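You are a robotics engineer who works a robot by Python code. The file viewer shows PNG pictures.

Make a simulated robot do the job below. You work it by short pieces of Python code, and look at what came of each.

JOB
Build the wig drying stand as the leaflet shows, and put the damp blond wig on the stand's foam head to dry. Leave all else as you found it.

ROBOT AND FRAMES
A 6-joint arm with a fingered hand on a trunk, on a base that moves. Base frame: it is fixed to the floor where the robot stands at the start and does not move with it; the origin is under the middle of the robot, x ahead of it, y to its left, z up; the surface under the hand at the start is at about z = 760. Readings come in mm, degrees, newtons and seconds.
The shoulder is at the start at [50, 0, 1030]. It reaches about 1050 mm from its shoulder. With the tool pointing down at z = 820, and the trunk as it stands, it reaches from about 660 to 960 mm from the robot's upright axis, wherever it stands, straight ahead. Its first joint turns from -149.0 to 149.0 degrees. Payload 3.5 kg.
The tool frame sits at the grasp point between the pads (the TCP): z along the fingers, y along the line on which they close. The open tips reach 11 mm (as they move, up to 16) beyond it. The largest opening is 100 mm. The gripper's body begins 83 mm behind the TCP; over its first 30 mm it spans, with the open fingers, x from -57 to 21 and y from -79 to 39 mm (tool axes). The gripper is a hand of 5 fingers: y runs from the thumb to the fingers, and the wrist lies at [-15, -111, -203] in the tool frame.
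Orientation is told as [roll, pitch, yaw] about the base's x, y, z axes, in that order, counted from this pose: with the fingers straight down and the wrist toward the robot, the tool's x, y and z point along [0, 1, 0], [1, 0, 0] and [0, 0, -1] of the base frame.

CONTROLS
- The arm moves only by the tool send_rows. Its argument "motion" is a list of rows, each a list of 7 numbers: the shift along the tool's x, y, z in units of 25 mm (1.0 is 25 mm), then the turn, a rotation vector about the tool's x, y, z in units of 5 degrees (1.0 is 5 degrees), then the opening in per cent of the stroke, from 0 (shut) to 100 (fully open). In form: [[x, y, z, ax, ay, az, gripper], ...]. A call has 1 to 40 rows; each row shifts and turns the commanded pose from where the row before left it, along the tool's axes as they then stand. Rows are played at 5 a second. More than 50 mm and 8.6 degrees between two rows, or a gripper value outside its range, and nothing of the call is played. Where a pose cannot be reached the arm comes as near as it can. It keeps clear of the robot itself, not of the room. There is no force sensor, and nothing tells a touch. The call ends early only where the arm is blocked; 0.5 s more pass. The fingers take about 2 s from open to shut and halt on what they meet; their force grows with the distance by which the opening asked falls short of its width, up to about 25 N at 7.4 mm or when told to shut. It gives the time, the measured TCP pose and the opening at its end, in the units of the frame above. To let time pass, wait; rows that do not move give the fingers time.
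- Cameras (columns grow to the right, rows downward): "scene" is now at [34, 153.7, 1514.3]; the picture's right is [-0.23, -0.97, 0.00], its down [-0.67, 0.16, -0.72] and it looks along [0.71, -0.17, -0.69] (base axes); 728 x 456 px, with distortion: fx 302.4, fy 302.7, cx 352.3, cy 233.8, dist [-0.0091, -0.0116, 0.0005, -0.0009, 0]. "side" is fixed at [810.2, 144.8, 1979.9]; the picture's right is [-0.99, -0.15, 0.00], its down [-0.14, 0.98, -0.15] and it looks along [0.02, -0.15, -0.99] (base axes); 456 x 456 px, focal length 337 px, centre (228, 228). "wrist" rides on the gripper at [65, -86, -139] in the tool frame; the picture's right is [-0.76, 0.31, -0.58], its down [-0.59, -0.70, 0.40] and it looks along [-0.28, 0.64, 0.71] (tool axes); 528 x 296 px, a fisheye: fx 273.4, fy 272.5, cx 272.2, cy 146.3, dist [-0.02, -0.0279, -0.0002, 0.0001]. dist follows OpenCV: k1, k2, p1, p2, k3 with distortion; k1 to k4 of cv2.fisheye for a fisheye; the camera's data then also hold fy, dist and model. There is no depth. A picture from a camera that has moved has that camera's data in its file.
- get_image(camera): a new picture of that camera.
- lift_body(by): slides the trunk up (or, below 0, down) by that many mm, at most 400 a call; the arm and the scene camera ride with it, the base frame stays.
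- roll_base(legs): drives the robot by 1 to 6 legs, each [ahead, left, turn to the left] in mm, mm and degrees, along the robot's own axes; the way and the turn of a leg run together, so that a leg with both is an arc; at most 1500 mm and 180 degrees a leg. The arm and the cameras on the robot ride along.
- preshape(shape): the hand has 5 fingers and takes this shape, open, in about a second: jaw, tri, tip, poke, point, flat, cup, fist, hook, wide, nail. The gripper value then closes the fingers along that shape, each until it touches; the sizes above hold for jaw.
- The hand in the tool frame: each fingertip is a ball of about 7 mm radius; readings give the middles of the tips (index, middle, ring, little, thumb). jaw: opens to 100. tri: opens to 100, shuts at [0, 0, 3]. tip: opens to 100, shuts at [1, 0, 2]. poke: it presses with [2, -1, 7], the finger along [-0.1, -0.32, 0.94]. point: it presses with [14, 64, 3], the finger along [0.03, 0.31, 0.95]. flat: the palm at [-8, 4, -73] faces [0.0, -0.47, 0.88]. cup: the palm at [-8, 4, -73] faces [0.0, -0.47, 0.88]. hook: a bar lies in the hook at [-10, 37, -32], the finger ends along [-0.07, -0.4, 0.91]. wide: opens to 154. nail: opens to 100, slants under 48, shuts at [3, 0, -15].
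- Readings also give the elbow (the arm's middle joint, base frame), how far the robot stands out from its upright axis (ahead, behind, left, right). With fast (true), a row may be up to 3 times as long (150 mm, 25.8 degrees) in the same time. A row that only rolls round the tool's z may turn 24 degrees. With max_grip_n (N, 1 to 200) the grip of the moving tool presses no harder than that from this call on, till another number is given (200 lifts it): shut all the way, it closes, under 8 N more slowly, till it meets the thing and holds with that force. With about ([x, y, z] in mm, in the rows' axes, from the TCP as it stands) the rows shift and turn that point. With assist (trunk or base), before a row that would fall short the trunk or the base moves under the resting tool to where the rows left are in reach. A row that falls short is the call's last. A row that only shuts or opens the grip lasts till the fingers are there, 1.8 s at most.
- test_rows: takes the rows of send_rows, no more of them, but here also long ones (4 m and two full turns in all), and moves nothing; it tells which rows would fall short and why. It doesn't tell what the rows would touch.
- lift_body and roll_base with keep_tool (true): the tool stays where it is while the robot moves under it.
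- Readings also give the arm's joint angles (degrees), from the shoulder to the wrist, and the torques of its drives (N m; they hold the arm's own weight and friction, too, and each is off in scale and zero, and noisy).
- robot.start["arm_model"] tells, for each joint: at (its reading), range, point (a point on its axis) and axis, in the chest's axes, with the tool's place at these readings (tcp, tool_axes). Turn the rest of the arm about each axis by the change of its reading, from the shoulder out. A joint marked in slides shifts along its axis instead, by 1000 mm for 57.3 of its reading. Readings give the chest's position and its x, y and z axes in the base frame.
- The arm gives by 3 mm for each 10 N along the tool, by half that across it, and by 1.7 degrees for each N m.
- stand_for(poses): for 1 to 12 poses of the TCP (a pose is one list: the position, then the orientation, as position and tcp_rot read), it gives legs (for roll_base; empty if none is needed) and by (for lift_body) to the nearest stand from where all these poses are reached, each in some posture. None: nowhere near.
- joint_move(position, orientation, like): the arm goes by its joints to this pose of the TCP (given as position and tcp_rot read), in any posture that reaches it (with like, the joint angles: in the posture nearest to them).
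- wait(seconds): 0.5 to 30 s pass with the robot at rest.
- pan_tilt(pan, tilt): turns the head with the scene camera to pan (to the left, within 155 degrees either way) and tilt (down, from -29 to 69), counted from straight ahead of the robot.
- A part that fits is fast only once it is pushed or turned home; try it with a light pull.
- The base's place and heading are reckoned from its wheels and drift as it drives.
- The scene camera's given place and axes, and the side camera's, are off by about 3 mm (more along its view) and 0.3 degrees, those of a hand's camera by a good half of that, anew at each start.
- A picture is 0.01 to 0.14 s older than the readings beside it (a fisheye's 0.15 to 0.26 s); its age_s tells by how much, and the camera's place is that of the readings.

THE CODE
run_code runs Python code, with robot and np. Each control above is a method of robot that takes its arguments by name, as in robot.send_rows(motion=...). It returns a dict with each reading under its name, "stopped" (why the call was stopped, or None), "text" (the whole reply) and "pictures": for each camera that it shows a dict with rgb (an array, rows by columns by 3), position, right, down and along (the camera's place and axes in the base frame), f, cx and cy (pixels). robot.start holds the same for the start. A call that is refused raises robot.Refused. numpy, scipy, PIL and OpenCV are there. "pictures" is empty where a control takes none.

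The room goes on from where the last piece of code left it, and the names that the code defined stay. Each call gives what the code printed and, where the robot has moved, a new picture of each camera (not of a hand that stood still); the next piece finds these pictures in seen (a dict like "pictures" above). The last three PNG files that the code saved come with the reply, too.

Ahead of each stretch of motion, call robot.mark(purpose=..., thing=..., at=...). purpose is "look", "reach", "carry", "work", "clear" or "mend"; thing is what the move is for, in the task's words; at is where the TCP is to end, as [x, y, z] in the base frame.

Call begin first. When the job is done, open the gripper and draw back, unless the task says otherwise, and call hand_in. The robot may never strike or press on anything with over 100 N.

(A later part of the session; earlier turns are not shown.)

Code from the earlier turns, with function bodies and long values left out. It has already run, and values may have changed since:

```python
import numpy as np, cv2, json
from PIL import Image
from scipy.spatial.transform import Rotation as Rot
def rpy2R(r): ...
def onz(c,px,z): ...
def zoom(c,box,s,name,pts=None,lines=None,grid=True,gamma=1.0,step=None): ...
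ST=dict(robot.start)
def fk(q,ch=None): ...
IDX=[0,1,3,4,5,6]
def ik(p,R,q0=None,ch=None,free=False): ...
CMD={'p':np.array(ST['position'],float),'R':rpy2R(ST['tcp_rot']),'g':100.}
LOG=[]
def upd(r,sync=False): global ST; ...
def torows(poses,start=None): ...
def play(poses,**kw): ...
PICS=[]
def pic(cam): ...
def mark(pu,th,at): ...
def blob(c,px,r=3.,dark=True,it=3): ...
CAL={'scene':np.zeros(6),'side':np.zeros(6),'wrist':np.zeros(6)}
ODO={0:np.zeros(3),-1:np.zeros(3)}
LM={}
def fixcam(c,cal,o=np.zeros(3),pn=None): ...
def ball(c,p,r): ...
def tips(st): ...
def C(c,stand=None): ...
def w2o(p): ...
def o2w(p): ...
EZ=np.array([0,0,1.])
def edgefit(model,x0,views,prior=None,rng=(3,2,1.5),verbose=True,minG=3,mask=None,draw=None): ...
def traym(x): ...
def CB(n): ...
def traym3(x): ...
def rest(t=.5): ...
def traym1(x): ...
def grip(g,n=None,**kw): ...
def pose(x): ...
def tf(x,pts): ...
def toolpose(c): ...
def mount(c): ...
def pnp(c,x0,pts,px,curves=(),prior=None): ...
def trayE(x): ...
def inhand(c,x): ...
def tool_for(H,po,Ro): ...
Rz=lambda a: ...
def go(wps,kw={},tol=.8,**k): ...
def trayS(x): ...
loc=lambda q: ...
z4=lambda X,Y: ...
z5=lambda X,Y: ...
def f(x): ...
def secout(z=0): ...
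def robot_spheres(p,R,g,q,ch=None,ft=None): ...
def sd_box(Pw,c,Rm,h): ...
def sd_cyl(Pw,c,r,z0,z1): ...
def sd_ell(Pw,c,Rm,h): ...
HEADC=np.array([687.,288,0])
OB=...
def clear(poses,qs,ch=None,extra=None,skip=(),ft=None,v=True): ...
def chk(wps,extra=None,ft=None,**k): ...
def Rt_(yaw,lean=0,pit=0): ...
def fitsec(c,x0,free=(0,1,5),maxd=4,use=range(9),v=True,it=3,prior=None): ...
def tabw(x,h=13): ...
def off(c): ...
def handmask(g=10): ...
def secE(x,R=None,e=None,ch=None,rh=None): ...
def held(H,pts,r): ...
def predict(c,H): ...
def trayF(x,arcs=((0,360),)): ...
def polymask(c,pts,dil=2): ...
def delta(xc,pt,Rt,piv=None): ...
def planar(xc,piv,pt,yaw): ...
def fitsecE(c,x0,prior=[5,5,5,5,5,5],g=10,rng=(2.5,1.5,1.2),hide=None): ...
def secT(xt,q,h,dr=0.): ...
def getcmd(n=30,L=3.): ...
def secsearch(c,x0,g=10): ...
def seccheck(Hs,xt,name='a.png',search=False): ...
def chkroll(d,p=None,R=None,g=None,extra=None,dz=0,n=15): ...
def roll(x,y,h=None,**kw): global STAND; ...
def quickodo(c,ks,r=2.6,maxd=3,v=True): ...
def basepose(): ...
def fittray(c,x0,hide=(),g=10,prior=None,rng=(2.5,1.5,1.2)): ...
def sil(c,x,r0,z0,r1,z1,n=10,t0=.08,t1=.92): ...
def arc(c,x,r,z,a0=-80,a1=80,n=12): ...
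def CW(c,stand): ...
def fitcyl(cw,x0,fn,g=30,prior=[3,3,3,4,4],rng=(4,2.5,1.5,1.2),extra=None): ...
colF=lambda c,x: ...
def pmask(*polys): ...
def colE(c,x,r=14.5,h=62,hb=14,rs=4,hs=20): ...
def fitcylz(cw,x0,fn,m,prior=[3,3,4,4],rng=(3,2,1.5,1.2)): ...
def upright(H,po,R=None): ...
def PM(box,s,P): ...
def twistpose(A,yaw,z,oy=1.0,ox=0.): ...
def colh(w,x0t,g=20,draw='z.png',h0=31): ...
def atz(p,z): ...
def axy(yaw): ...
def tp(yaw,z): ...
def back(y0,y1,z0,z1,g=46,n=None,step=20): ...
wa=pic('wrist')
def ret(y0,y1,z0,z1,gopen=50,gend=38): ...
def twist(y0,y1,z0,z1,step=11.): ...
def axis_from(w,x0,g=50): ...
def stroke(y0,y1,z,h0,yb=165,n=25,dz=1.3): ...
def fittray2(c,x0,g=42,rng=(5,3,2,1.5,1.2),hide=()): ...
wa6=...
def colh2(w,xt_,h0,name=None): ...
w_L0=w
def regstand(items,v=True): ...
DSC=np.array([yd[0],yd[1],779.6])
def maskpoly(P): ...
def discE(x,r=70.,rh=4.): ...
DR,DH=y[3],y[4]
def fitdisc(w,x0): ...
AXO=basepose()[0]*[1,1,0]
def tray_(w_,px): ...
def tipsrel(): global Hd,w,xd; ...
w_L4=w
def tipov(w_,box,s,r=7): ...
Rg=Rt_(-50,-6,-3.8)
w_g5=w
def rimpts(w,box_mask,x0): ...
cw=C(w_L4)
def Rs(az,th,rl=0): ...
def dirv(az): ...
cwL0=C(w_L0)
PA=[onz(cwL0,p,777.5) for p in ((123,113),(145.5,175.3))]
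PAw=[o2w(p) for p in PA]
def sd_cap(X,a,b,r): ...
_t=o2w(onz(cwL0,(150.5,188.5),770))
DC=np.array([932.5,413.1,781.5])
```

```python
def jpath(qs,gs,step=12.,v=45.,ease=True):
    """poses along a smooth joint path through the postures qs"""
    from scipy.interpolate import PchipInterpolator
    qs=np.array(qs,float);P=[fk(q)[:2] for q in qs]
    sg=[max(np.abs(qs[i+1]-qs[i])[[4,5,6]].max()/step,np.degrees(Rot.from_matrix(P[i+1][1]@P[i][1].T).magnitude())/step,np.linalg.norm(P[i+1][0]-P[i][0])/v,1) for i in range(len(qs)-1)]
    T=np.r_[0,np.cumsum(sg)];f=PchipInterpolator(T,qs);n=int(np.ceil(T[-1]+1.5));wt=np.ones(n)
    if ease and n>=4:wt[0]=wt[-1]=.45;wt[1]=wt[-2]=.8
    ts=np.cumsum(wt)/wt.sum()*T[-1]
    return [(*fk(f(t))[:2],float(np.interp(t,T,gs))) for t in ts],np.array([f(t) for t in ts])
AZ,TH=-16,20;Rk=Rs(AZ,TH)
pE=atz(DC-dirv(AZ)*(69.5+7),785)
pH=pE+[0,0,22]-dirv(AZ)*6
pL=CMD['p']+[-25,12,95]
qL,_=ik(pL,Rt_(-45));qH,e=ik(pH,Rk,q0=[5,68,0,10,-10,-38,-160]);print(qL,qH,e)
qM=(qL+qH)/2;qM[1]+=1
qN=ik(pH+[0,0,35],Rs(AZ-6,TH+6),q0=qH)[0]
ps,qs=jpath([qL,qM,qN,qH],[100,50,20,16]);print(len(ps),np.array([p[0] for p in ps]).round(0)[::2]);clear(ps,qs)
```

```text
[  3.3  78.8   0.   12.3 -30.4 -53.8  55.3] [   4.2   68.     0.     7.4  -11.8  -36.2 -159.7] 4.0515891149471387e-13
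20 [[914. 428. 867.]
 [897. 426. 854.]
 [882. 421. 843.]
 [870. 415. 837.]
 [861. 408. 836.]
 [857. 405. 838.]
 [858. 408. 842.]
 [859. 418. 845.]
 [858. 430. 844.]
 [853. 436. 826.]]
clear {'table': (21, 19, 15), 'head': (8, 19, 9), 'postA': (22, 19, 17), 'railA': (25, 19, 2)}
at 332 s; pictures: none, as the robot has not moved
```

```python
sd=pic('side');sdw=fixcam(sd,CAL['side'])
def ellpts(c,R,ax_,n=24):
    L=[]
    for el in (-60,-30,0,30,60):
        t=np.linspace(0,2*np.pi,60);L.append(c+np.c_[np.cos(t)*np.cos(np.radians(el))*ax_[0],np.sin(t)*np.cos(np.radians(el))*ax_[1],np.full(60,np.sin(np.radians(el))*ax_[2])]@R.T)
    return L
EL=ellpts(np.array(HEADC)+930*EZ,Rz(10),[75,92,97]);print(HEADC)
i0=zoom(sdw,(215,285,305,380),7,None,lines=EL,grid=False)
c64w=fixcam(PICS[64],CAL['scene'],ODO[2]);i1=zoom(c64w,(210,185,315,305),5.5,None,lines=EL,grid=False)
cww=fixcam(PICS[71],CAL['wrist'],ODO[2])
im=Image.new('RGB',(i0.width+i1.width,665));im.paste(i0,(0,0));im.paste(i1,(i0.width,0));im.save('z.png')
```

```text
[687. 288.   0.]
at 332 s; pictures: z.png
```

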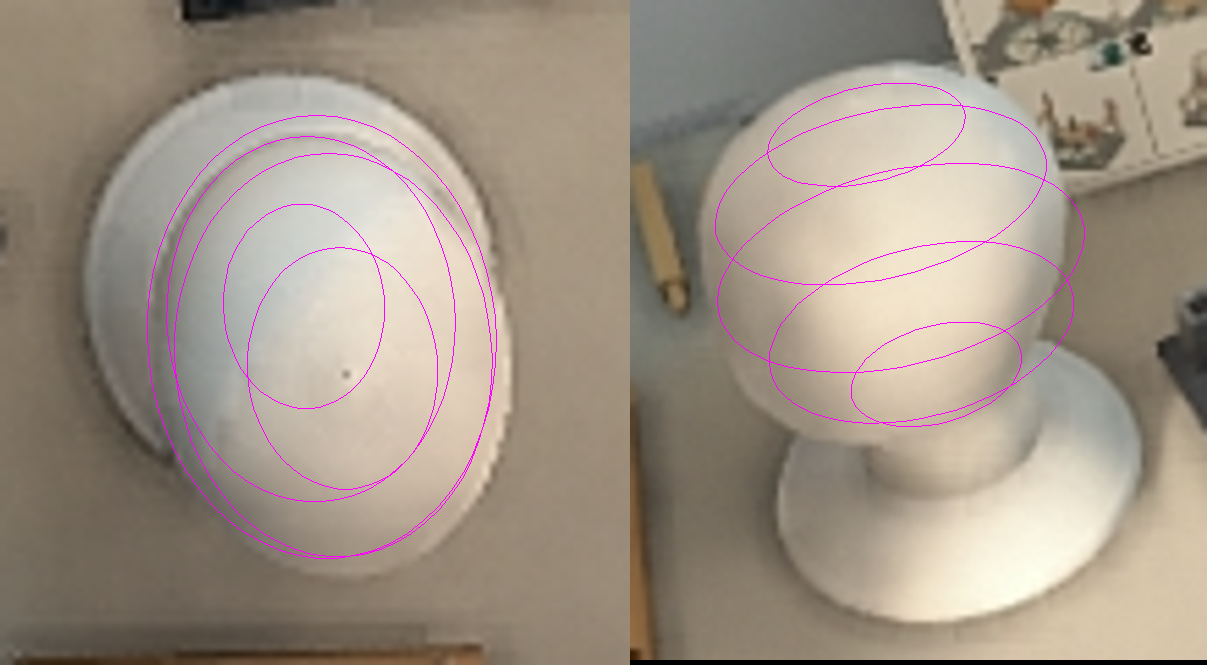

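```python
OB['head']=lambda X:np.minimum(sd_ell(X,np.array([682.,298,935]),Rz(10),np.array([75,94,95.])),np.minimum(sd_cyl(X,HEADC,102,761,785),sd_cyl(X,HEADC,48,761,880)))
for AZ,TH in ((-22,22),(-26,22),(-30,22),(-26,25),(-30,25)):
    Rk=Rs(AZ,TH);pE=atz(DC-dirv(AZ)*(69.5+6),784);pH=pE+[0,0,18]
    out=[]
    for p in (pH,pE,pE+dirv(AZ)*20):
        q,e=ik(p,Rk,q0=[5,68,0,10,-10,-38,-160]);b=clear([(p,Rk,16)],[q],v=False);out.append({k:v[0] for k,v in b.items() if v[0]<40 and k!='table'})
    print(AZ,TH,q,out)
```

```text
-22 22 [   3.    67.8    0.     9.9  -16.1  -39.4 -150.2] [{'head': 21, 'postA': 9, 'railA': 21}, {'head': 22, 'postA': 3, 'railA': 5}, {'head': 30, 'postA': 1, 'railA': 20}]
-26 22 [   1.8   68.     0.    10.2  -19.5  -41.1 -143.2] [{'head': 31, 'postA': 4, 'railA': 20}, {'head': 32, 'postA': -4, 'railA': 6}, {'head': 38, 'postA': 0, 'railA': 22}]
-30 22 [   0.7   68.3    0.    10.6  -22.4  -43.  -136.7] [{'postA': 0, 'railA': 20}, {'postA': -12, 'railA': 6}, {'postA': 0, 'railA': 23}]
-26 25 [   2.1   68.9    0.    10.5  -16.4  -44.3 -146. ] [{'head': 33, 'postA': 5, 'railA': 24}, {'head': 34, 'postA': -4, 'railA': 9}, {'postA': 2, 'railA': 24}]
-30 25 [   1.1   69.1    0.    10.9  -19.   -45.9 -139.7] [{'postA': 1, 'railA': 24}, {'postA': -12, 'railA': 9}, {'postA': 1, 'railA': 24}]
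at 332 s; pictures: none, as the robot has not moved
```

```python
AZ,TH=-21,23;Rk=Rs(AZ,TH);pE=atz(DC-dirv(AZ)*(69.5+6),784);pH=pE+[0,0,20]
mark('mend','wooden disc',pH)
p=CMD['p'].copy()
play([(p,Rg,92),(p,Rg,100)]+[(p+[0,0,4],Rg,100)],max_grip_n=20)
go([(p+[0,0,30],Rt_(-49,-3,-2),100),(pL,Rt_(-45),100)],v=30,w=4)
r=robot.preshape(shape='tri');upd(r);CMD['g']=100
qL=ik(CMD['p'],CMD['R'])[0];qH,e=ik(pH,Rk,q0=[5,68,0,10,-10,-38,-160]);qM=(qL+qH)/2;qM[1]+=1
qN=ik(pH+[6,0,35],Rs(AZ-5,TH+6),q0=qH)[0]
ps,qs=jpath([qL,qM,qN,qH],[100,50,20,16]);ps[-1]=(pH,Rk,16);clear(ps,qs)
t=robot.test_rows(motion=torows(ps));print(t['text'][:200])
if 'every row' in t['text']:
    play(ps,fast=True);rest();w=pic('wrist');print(ST['fingertips'],ST['joint torques'])
    zoom(w,(100,20,420,296),5,'z.png',gamma=.7)
```

```text
t 333.5 stop None pos [942.8 414.8 781.6] rot [-5.9, 3.8, -50.4] w 153.2 | err [-0.2 -0.6  1.5] [ 0.1 -0.1 -0. ] q [3.3, 73.6, 0.0, 16.7, -33.0, -57.9, 59.7] base [96.8, 523.2, 0.8] chz 1209.3
t 335.0 stop None pos [917.1 425.2 872.9] rot [-0.1, -0.3, -45.1] w 153.3 | err [-0.9 -2.2  1.8] [-0.3 -0.1 -0.1] q [3.5, 78.9, 0.0, 12.4, -30.5, -53.8, 55.2] base [96.8, 523.2, 0.8] chz 1209.3
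clear {'table': (19, 19, 15), 'head': (20, 19, 9), 'postA': (12, 19, 17), 'railA': (24, 19, 2)}
every row is in reach
fingertips at the last pose, as now bent (base frame): [[837.0, 440.0, 752.0], [846.0, 455.0, 750.0], [843.0, 473.0, 833.0], [844.0, 484.0, 831.0], [885.0, 429.0, 857.0]]
t 340.4 stop None pos [860.  440.9 804.8] rot [-0.3, 67.2, 158.6] w 12.7 | err [-2.   0.7  0.8] [ 0.  -0.2 -0.1] q [2.7, 69.3, 0.0, 8.5, -14.3, -41.5, -152.4] base [96.8, 523.2, 0.8] chz 1209.3
t 340.9 stop None pos [860.5 441.3 805. ] rot [-0.5, 67.1, 158.5] w 13.8 | err [-1.5  1.1  1. ] [ 0.1 -0.2 -0. ] q [2.7, 69.4, 0.0, 8.5, -14.2, -41.5, -152.3] base [96.8, 523.2, 0.8] chz 1209.3
[[7.8, 15.2, 3.9], [-9.0, 14.6, 3.9], [-22.6, -17.1, -41.6], [-33.2, -15.7, -48.6], [-0.3, -14.8, 2.9]] [0.35, 16.6, -0.89, -9.83, -0.19, 0.57, -0.06]
at 341 s; pictures: scene, wrist, side, z.png
```

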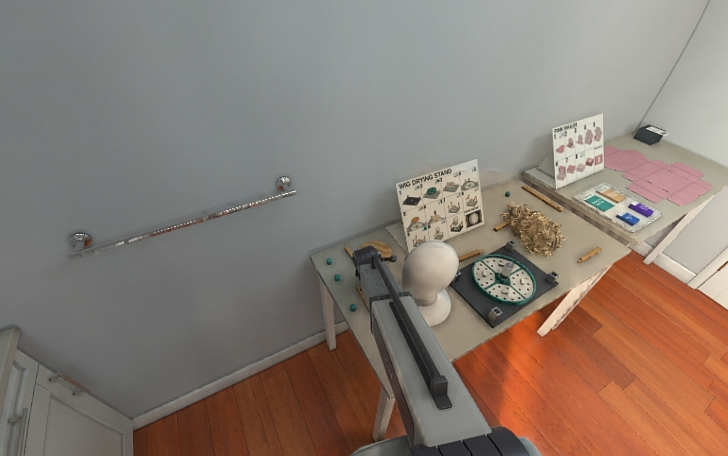

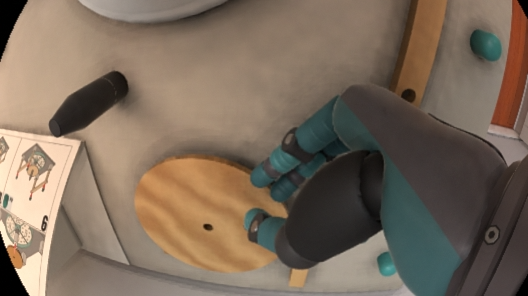

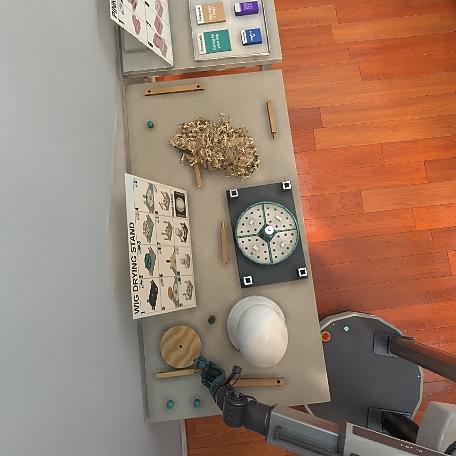

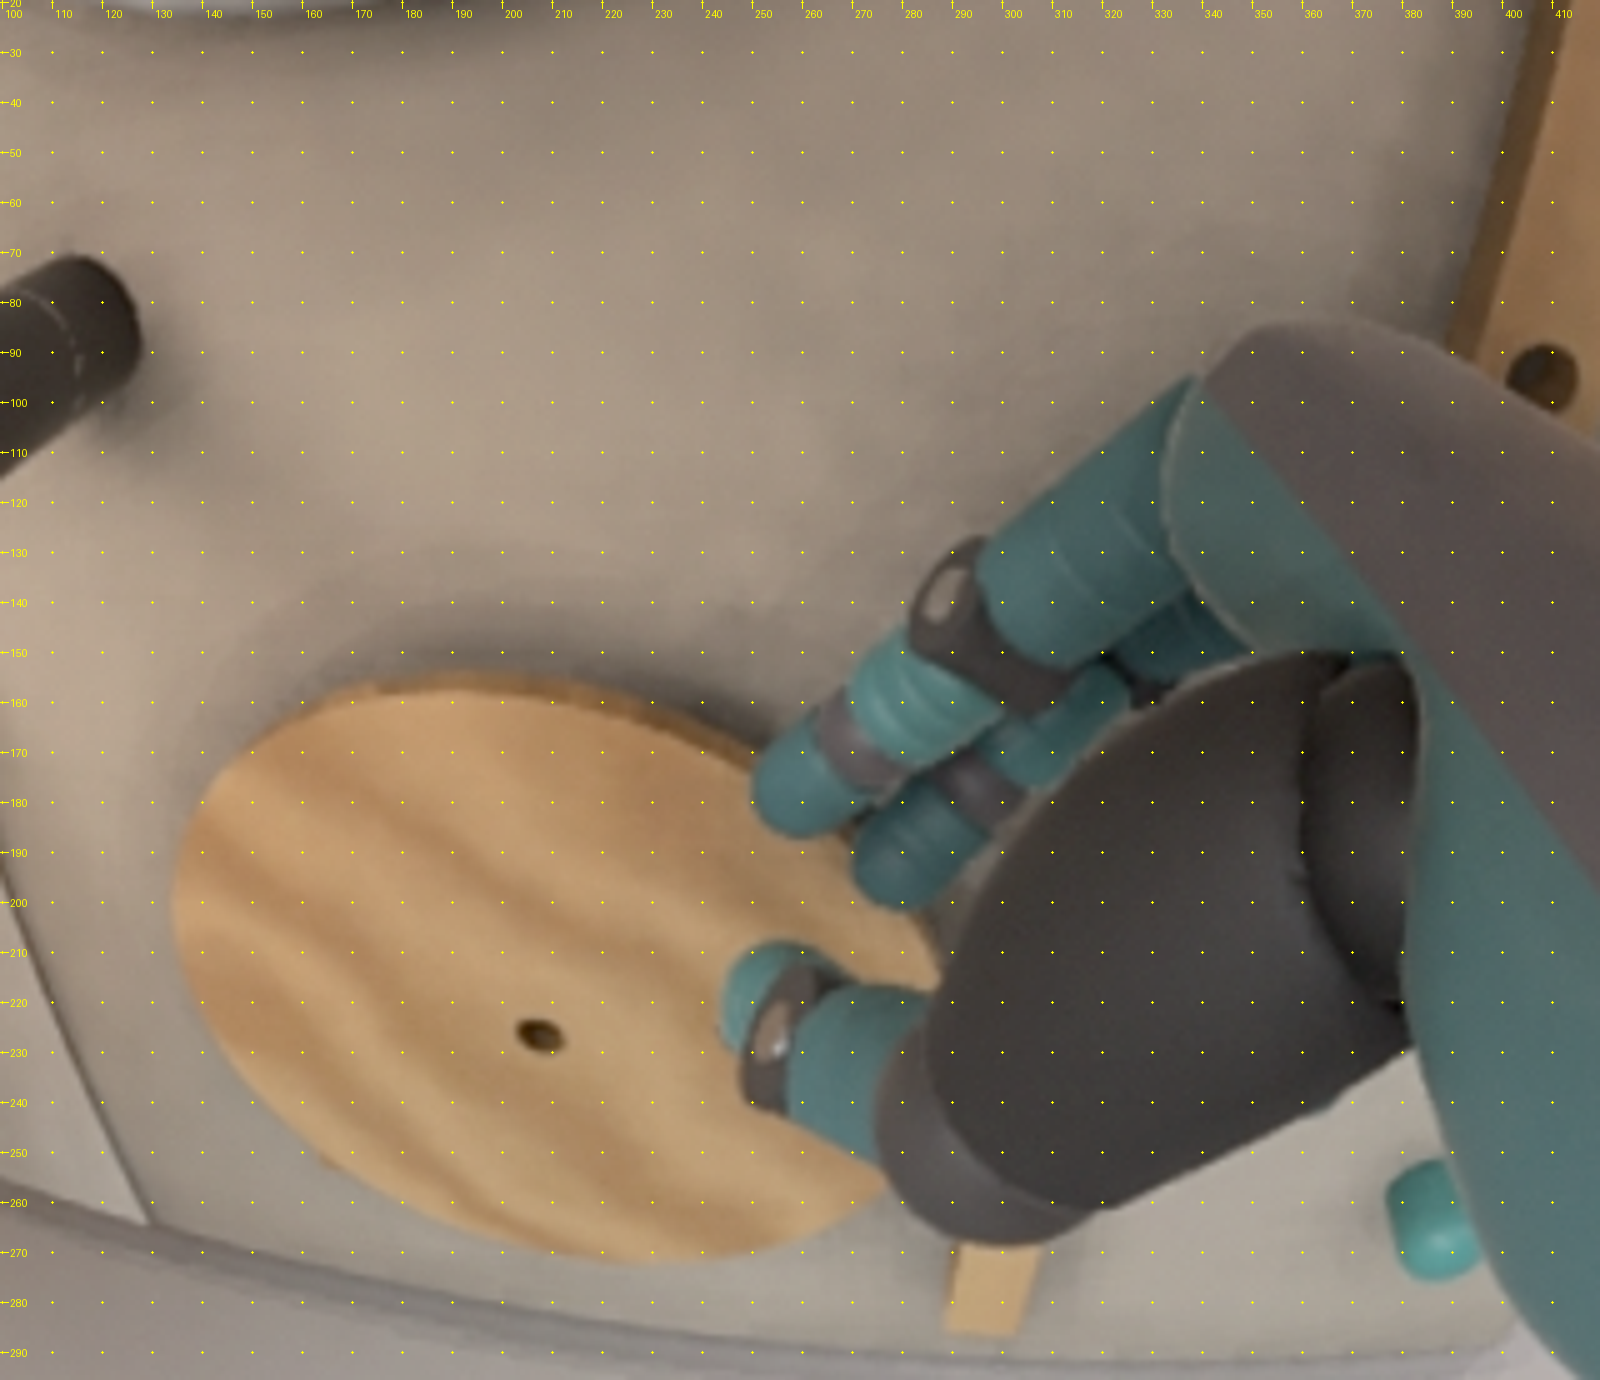

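```python
w_S1=w;cw=C(w)
mS=maskpoly([(246,170),(270,140),(334,90),(528,150),(528,296),(280,296),(278,258),(244,240),(240,215),(256,204),(246,186)])
x_=edgefit(lambda z:[discE([*z,0,0,0],DR,DH)],[935,411,781.5],[cw],prior=[8,8,8],rng=(5,3,1.5,1),mask=[mS])
xd=np.r_[edgefit(lambda z:[discE([*z,0],DR,DH)],[*x_,0,0],[cw],prior=[8,8,8,3,3],rng=(1.5,1),mask=[mS]),0]
th=edgefit(lambda z:[[(arc(cw,[xd[0],xd[1],xd[2]-z[0],0,0,0],DR,0,-40,-8,20),0),(arc(cw,[xd[0],xd[1],xd[2]-z[0],0,0,0],DR,0,8,40,20),0)]],[6.5],[cw],prior=[3],rng=(1.5,1),mask=[mS])
zoom(cw,(120,130,320,290),7,'z.png',gamma=.7,grid=False,lines=[e[0] for e in discE(xd,DR,DH)]+[arc(cw,[xd[0],xd[1],xd[2]-th[0],0,0,0],DR,0,-60,60,20)])
p_,R_=toolpose(w);print('pic TCP',p_,'disc rel. readings',np.array(ST['position'])+xd[:3]-p_)
print('rail hole',onz(cw,blob(w,(408.3,95.3),8),772),w2o(LM['rAf']))
```

```text
fit [931.14, 409.34, 782.4] sd [0.13, 0.06, 0.11] n 114 med px 0.13
fit [931.22, 409.39, 782.28, -0.22, -0.12] sd [0.21, 0.08, 0.19, 0.09, 0.09] n 114 med px 0.09
fit [5.75] sd [0.11] n 22 med px 0.13
pic TCP [862.1 440.3 805.2] disc rel. readings [929.6 410.4 782. ]
rail hole [771.1 506.2 772. ] [770.  509.7 772. ]
at 341 s; pictures: z.png
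```

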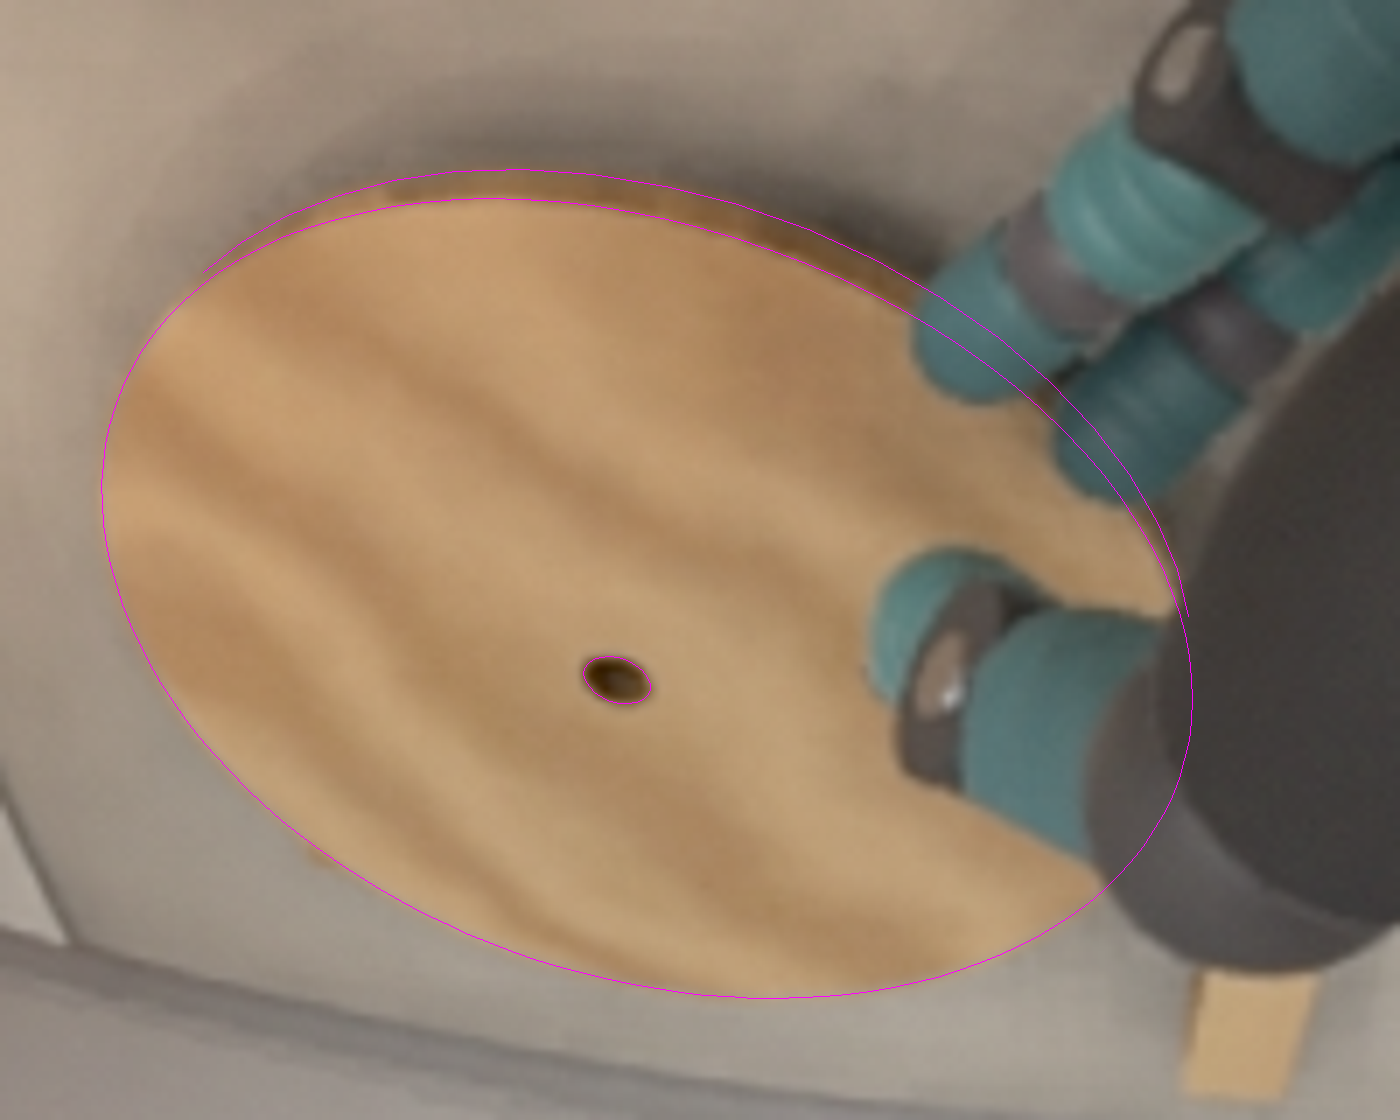

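```python
DC=np.array([930.,410.,782.]);d_=dirv(AZ)
pE=atz(DC-d_*79,783);pI=atz(DC-d_*54,783)
mark('reach','wooden disc',pI)
play([(atz(pE,z),Rk,17) for z in (801,795,789,785,783)]+[(pE+d_*t,Rk,17) for t in (2,6,11,16,21,24,25)])
rest();w=pic('wrist');print(ST['fingertips'],ST['joint torques'])
mS2=maskpoly([(244,160),(270,135),(334,90),(528,150),(528,296),(280,296),(278,258),(244,240),(240,215),(256,204),(244,186)])
def fitS(w,x0,m=None,rng=(6,3,1.5,1),draw=True):
    cw=C(w);x=np.r_[edgefit(lambda z:[discE([*z,0],DR,DH)],x0[:5],[cw],prior=[8,8,8,6,6],rng=rng,mask=[mS2 if m is None else m]),0];H=inhand(w,x)
    T=np.array(w['st']['fingertips']);L=(T-H[0])@H[1];print('in tool',H[0].round(1),H[1][:,2].round(3),'tips h',L[[0,1,4],2].round(1),'radial',np.linalg.norm(L[[0,1,4],:2],axis=1).round(1))
    if draw:zoom(cw,(120,110,340,296),6,'z.png',gamma=.7,grid=False,lines=[e[0] for e in discE(x,DR,DH)])
    return x,H
xd,Hd=fitS(w,xd)
```

```text
t 343.5 stop None pos [874.5 432.1 790.7] rot [-1.1, 64.2, 158.4] w 16.8 | err [-5.1  2.7  7.7] [1.4 2.4 0.4] q [3.9, 69.3, 0.0, 10.0, -11.0, -43.7, -156.1] base [96.8, 523.2, 0.8] chz 1209.0
t 344.0 stop None pos [874.9 432.9 791.7] rot [-1.1, 64.3, 158.2] w 16.5 | err [-4.7  3.5  8.7] [1.4 2.3 0.2] q [3.9, 69.3, 0.0, 10.0, -11.0, -43.6, -155.9] base [96.8, 523.2, 0.8] chz 1208.9
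[[8.2, 15.3, 3.6], [-7.7, 17.5, 4.4], [-23.4, -15.8, -41.2], [-33.2, -15.7, -48.6], [0.5, -16.9, 3.2]] [2.4, 2.53, -0.85, 7.6, -0.14, 0.42, -0.02]
fit [936.4, 407.54, 783.66, -0.96, -1.47] sd [0.34, 0.18, 0.28, 0.16, 0.13] n 87 med px 0.15
in tool [  0.9 -22.2  63.8] [-0.  -0.9 -0.5] tips h [-5.9 -8.  23. ] radial [71.1 71.6 56.3]
at 344 s; pictures: scene, wrist, side, z.png
```

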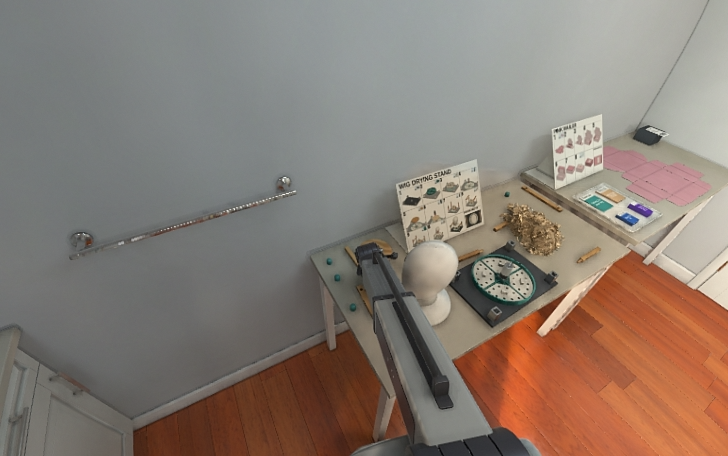

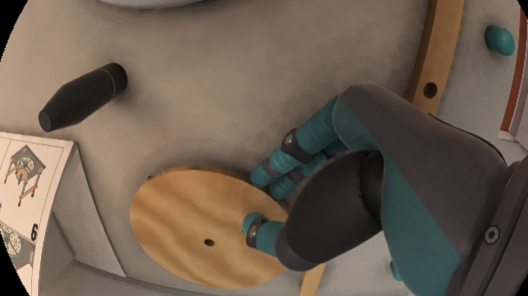

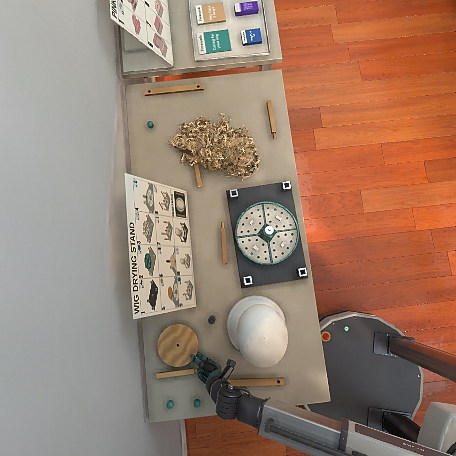

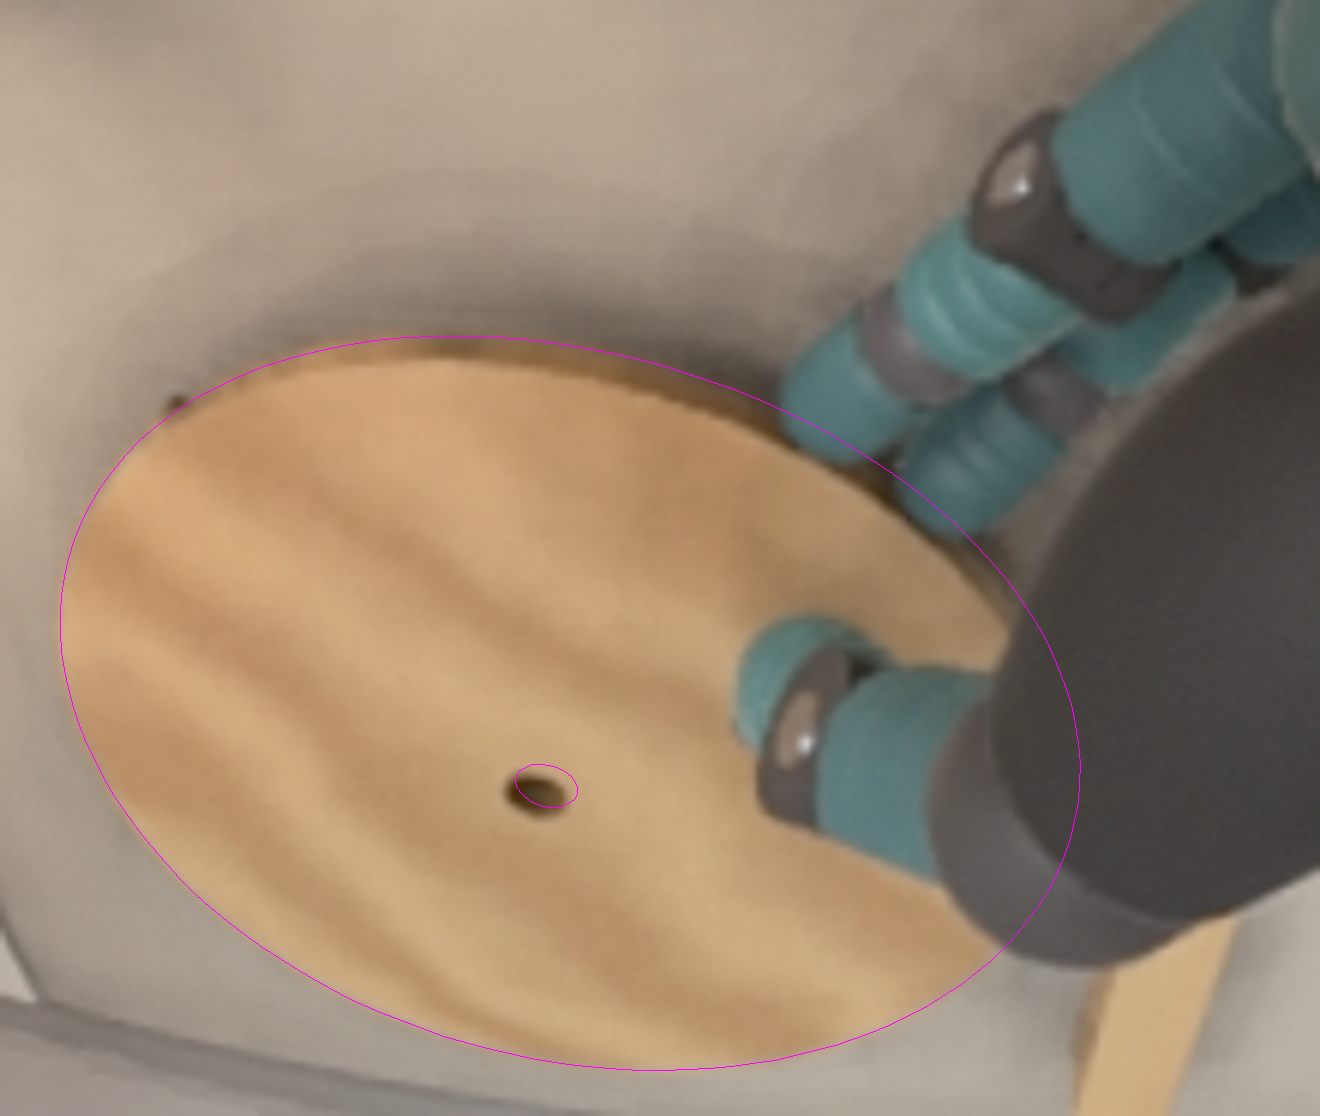

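```python
print({k:v for k,v in LOG[-2].items() if k not in('fingertips','chest axes')})
sc=pic('scene');sd=pic('side')
S=robot_spheres(np.array(ST['position']),rpy2R(ST['tcp_rot']),16,np.array(ST['joint angles']))
i0=zoom(C(sc),(335,225,475,345),6,None,gamma=.7,grid=False)
i1=zoom(C(sd),(150,320,300,440),6,None,gamma=.7,grid=False)
im=Image.new('RGB',(i0.width+i1.width,720));im.paste(i0,(0,0));im.paste(i1,(i0.width,0));im.save('z.png')
print(S.round(0))
print(ik(CMD['p'],CMD['R']))
```

```text
{'stopped': None, 'time_s': 343.5, 'position': [874.5, 432.1, 790.7], 'tcp_rot': [-1.1, 64.2, 158.4], 'gripper_width': 16.8, 'shape': 'tri', 'joint angles': [3.9, 69.3, 0.0, 10.0, -11.0, -43.7, -156.1], 'joint torques': [2.15, 3.36, -0.87, 9.2, -0.1, 0.58, -0.02], 'elbow': [662.2, 497.8, 1012.6], "joints allow a turn about the tool's z of": [50.0, -100.0], 'trunk travel left (down, up)': [-704.0, 6.0], 'robot x, y, heading': [96.8, 523.2, 0.8], 'stands out': [799.0, 325.0, 310.0, 310.0], 'chest position': [90.7, 525.9, 1209.0], 'head pan, tilt': [-13.2, 43.6]}
[[ 799.  451.  798.   14.]
 [ 806.  470.  798.   14.]
 [ 812.  487.  801.   14.]
 [ 815.  504.  809.   14.]
 [ 803.  479.  849.   38.]
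 [ 797.  478.  884.   36.]
 [ 782.  483.  922.   37.]
 [ 754.  493.  980.   50.]
 [ 837.  443.  872.   22.]
 [ 769.  401.  929.   19.]
 [ 765.  436.  944.   20.]
 [ 884.  429.  804.    8.]
 [ 871.  434.  776.    8.]
 [ 866.  435.  820.   11.]
 [ 854.  438.  850.   15.]
 [ 844.  439.  778.    9.]
 [ 818.  446.  783.   11.]
 [ 850.  453.  778.    9.]
 [ 857.  466.  825.    9.]
 [ 849.  475.  799.   10.]
 [ 847.  491.  806.   10.]
 [ 688.  496. 1004.   50.]
 [ 651.  498. 1018.   50.]
 [ 614.  500. 1032.   62.]
 [ 576.  502. 1046.   62.]
 [ 539.  504. 1060.   62.]
 [ 501.  506. 1074.   62.]
 [ 464.  508. 1088.   62.]
 [ 427.  510. 1102.   62.]
 [ 389.  512. 1116.   62.]
 [ 352.  514. 1130.   62.]
 [ 314.  516. 1145.   62.]
 [ 277.  518. 1159.   62.]
 [ 240.  520. 1173.   62.]
 [ 202.  522. 1187.   62.]
 [ 165.  524. 1201.   62.]]
(array([   3.8,   68. ,    0. ,   10.2,  -14. ,  -40.2, -153.4]), np.float64(7.519500360282242e-13))
at 344 s; pictures: z.png
```

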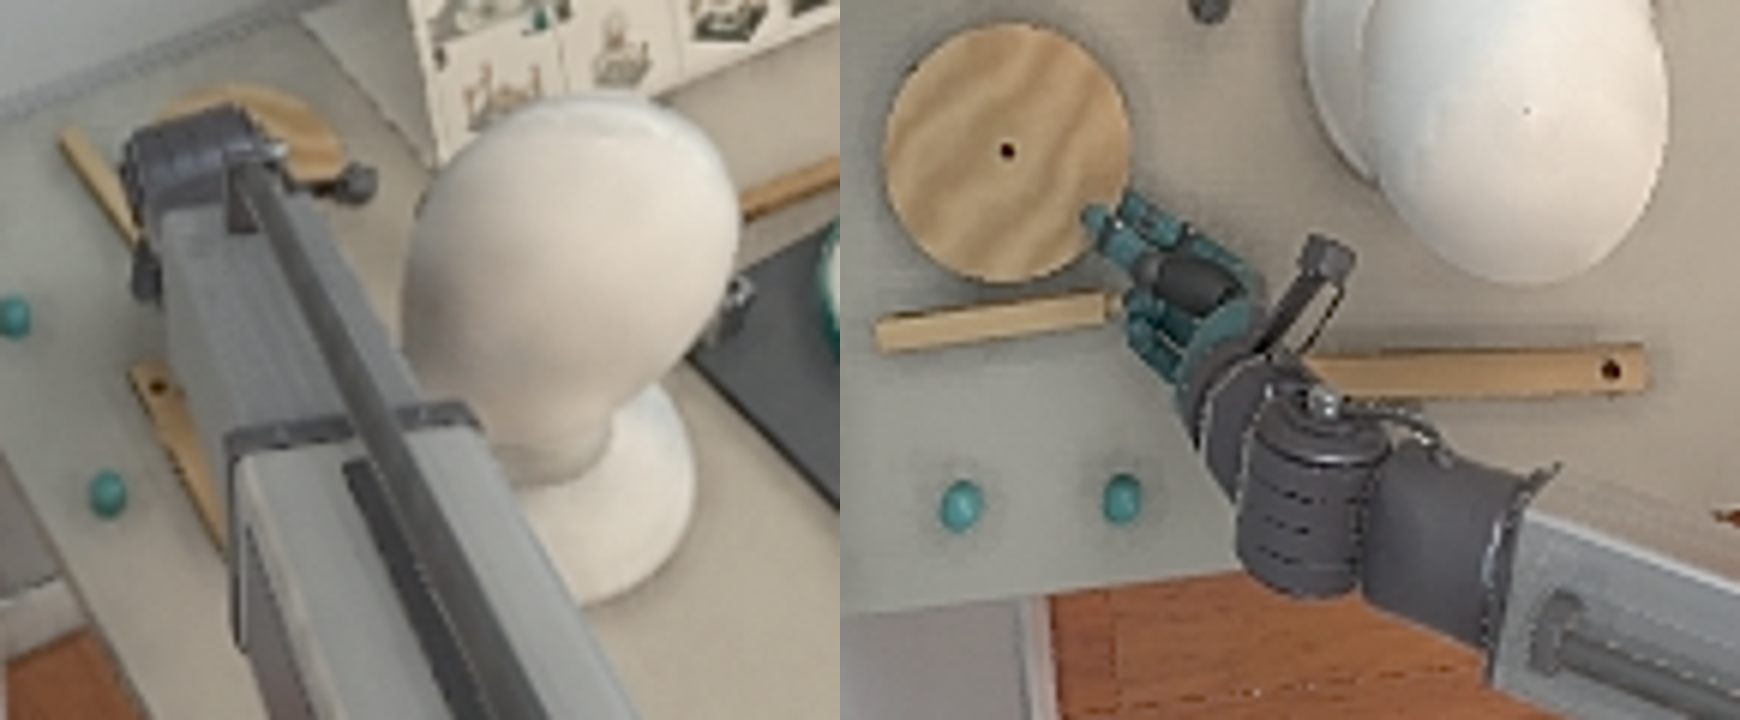

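```python
w_S2=w
for w_,pp in ((wa6,[(335,111),(318,120),(300,130),(285,143),(277,152)]),(w_S2,[(335,120),(315,135),(296,147),(280,159),(268,168)])):
    for px in pp:
        o,d=tray_(w_,px);print((o+d*(9-o[0])/d[0]).round(1),end=' ')
    print(w_['st']['fingertips'][0])
# wrench from the joint torques
def jac(q):
    p,R,_=fk(q);J=[]
    for i in IDX:
        dq=np.array(q,float);dq[i]+=.01;p2,R2,_=fk(dq)
        J.append(np.r_[(p2-p)/1000,Rot.from_matrix(R2@R.T).as_rotvec()]/np.radians(.01))
    return np.array(J).T
def wrench(t1,t0,q):
    dt=(np.array(t1)-np.array(t0))[IDX];return -np.linalg.solve(jac(np.array(q,float)).T,dt)
W=wrench(ST['joint torques'],[0.35,16.9,-0.89,-10.2,-0.19,0.57,-0.06],ST['joint angles']);R=rpy2R(ST['tcp_rot'])
F,M=W[:3],W[3:]*1000;print('F',F.round(1),'M',M.round(0))
r0=np.cross(F,M)/(F@F);p=np.array(ST['position'])
for z in (761.5,772.5,777.5,800):
    P=p+r0+F*(z-p[2]-r0[2])/F[2];print(z,P.round(0),'tool',(R.T@(P-p)).round(0))
cw=C(w_S2);print('post A',onz(cw,(310,290),777.5))
```

```text
[  9.   35.4 -59.9] [  9.   38.  -45.2] [  9.   40.4 -27.7] [  9.   36.5 -13.7] [ 9.  31.6 -7.2] [8.9, 27.4, 4.5]
[  9.   26.2 -61.7] [  9.   23.7 -46.8] [  9.   23.4 -30.4] [  9.   20.9 -15.7] [ 9.  18.8 -3.7] [8.2, 15.3, 3.6]
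F [-8.9  3.7 26.6] M [ 851. 1419.  128.]
761.5 [832. 461. 762.] tool [-11.  49. -32.]
772.5 [828. 463. 772.] tool [-11.  41. -41.]
777.5 [826. 463. 778.] tool [-11.  37. -44.]
800 [819. 467. 800.] tool [-12.  20. -61.]
post A [983.2 516.6 777.5]
at 344 s; pictures: none, as the robot has not moved
```

```python
def planegrid(w_,xx,box,s):
    cw=C(w_);p,R=toolpose(w_)
    L=[p+np.array([[xx,y,z] for z in np.linspace(-60,10,15)])@R.T for y in range(10,70,10)]+[p+np.array([[xx,y,z] for y in np.linspace(10,60,11)])@R.T for z in (-60,-40,-20,0)]
    T=p+np.array(w_['st']['fingertips'])[1:2]@R.T
    return zoom(cw,box,s,None,gamma=.5,grid=False,lines=L+[ball(cw,T[0],7)])
I=[planegrid(w_,-9.5,(250,100,370,215),5.5) for w_ in (w_S1,wa6,wa)]
im=Image.new('RGB',(I[0].width*3,I[0].height))
for k,a_ in enumerate(I):im.paste(a_,(a_.width*k,0))
im.save('z.png')
```

```text
at 344 s; pictures: z.png
```

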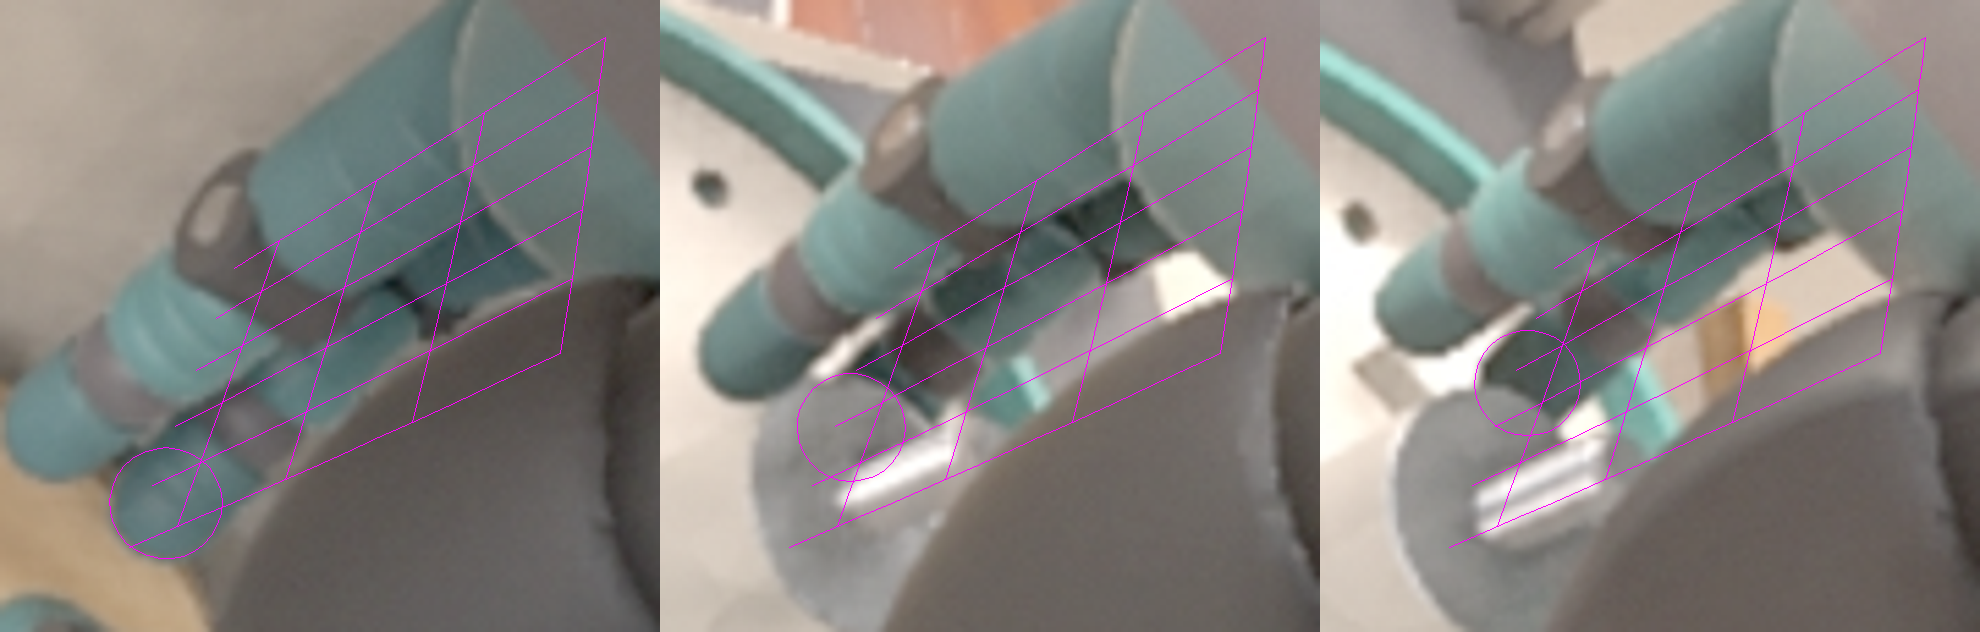

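```python
cw=C(w_S2);h=onz(cw,blob(w_S2,(208.8,242),7),782.5);print(h)
xd,Hd=fitS(w_S2,[*h,0,0],rng=(2,1.5,1),draw=False)
p_,_=toolpose(w_S2);DC=np.array(ST['position'])+xd[:3]-p_;print(DC)
DC=np.array([(DC[0]+xd[0])/2,(DC[1]+xd[1])/2,782.]);AZ,TH=-22,27.5;Rk=Rs(AZ,TH);d_=dirv(AZ)
def tcp_for_tip(rad,z,g,R): return atz(DC-d_*rad,z)-R@np.array([0,g/2+7,4])
pE=tcp_for_tip(69.5+11,768.7,70,Rk);print(pE,CMD['p'])
mark('mend','wooden disc',tcp_for_tip(58,768.7,70,Rk))
p=CMD['p'].copy()
play([(p+[0,0,10]-d_*8,Rs(AZ,25),20),(p+[0,0,24]-d_*10,Rk,40),(atz(pE,818)-d_*4,Rk,60),(atz(pE,818),Rk,70),(atz(pE,815),Rk,70),(atz(pE,811),Rk,70),(atz(pE,808.5),Rk,70),(atz(pE,807),Rk,70)])
rest();w=pic('wrist');print(ST['fingertips'],ST['joint torques'],tips(ST)[:2])
mS3=maskpoly([(255,140),(280,105),(334,80),(528,150),(528,296),(205,296),(215,255),(250,240),(284,232),(290,190),(275,185),(255,165)])
xd,Hd=fitS(w,xd,mS3,rng=(3,1.5,1))
```

```text
[940.5 406.3 782.5]
fit [940.01, 406.61, 782.89, -0.22, -0.25] sd [0.21, 0.07, 0.18, 0.09, 0.09] n 111 med px 0.10
in tool [  0.5 -23.1  67.5] [-0.  -0.9 -0.4] tips h [-6.8 -9.  22.4] radial [74.7 75.  60.6]
[941.  407.2 783.5]
[880.5 431.1 807.8] [879.6 429.4 783. ]
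t 346.0 stop None pos [880.8 431.9 808.7] rot [0.0, 62.5, 158.2] w 70.1 | err [0.3 0.8 1.7] [0.  0.  0.2] q [3.9, 71.4, 0.0, 10.1, -10.7, -47.7, -155.6] base [96.8, 523.2, 0.8] chz 1209.1
t 346.5 stop None pos [880.8 431.9 808.7] rot [-0.1, 62.4, 158.1] w 70.1 | err [0.3 0.8 1.7] [0.1 0.1 0.2] q [3.9, 71.5, 0.0, 10.1, -10.7, -47.7, -155.6] base [96.8, 523.2, 0.8] chz 1209.1
[[9.5, 42.0, 3.7], [-8.9, 41.6, 4.0], [-23.4, -15.8, -41.2], [-33.2, -15.7, -48.6], [-0.4, -43.0, 3.8]] [0.31, 17.27, -0.82, -8.51, -0.18, 0.52, -0.05] [[862.3 429.1 769.8]
 [869.5 446.  770. ]]
fit [940.92, 407.59, 782.07, -0.12, -0.27] sd [0.23, 0.08, 0.27, 0.14, 0.12] n 92 med px 0.07
in tool [-0.5 -8.3 69.6] [-0.  -0.9 -0.5] tips h [-13.8 -13.6  61.3] radial [82.4 81.8 42.1]
at 346 s; pictures: scene, wrist, side, z.png
```

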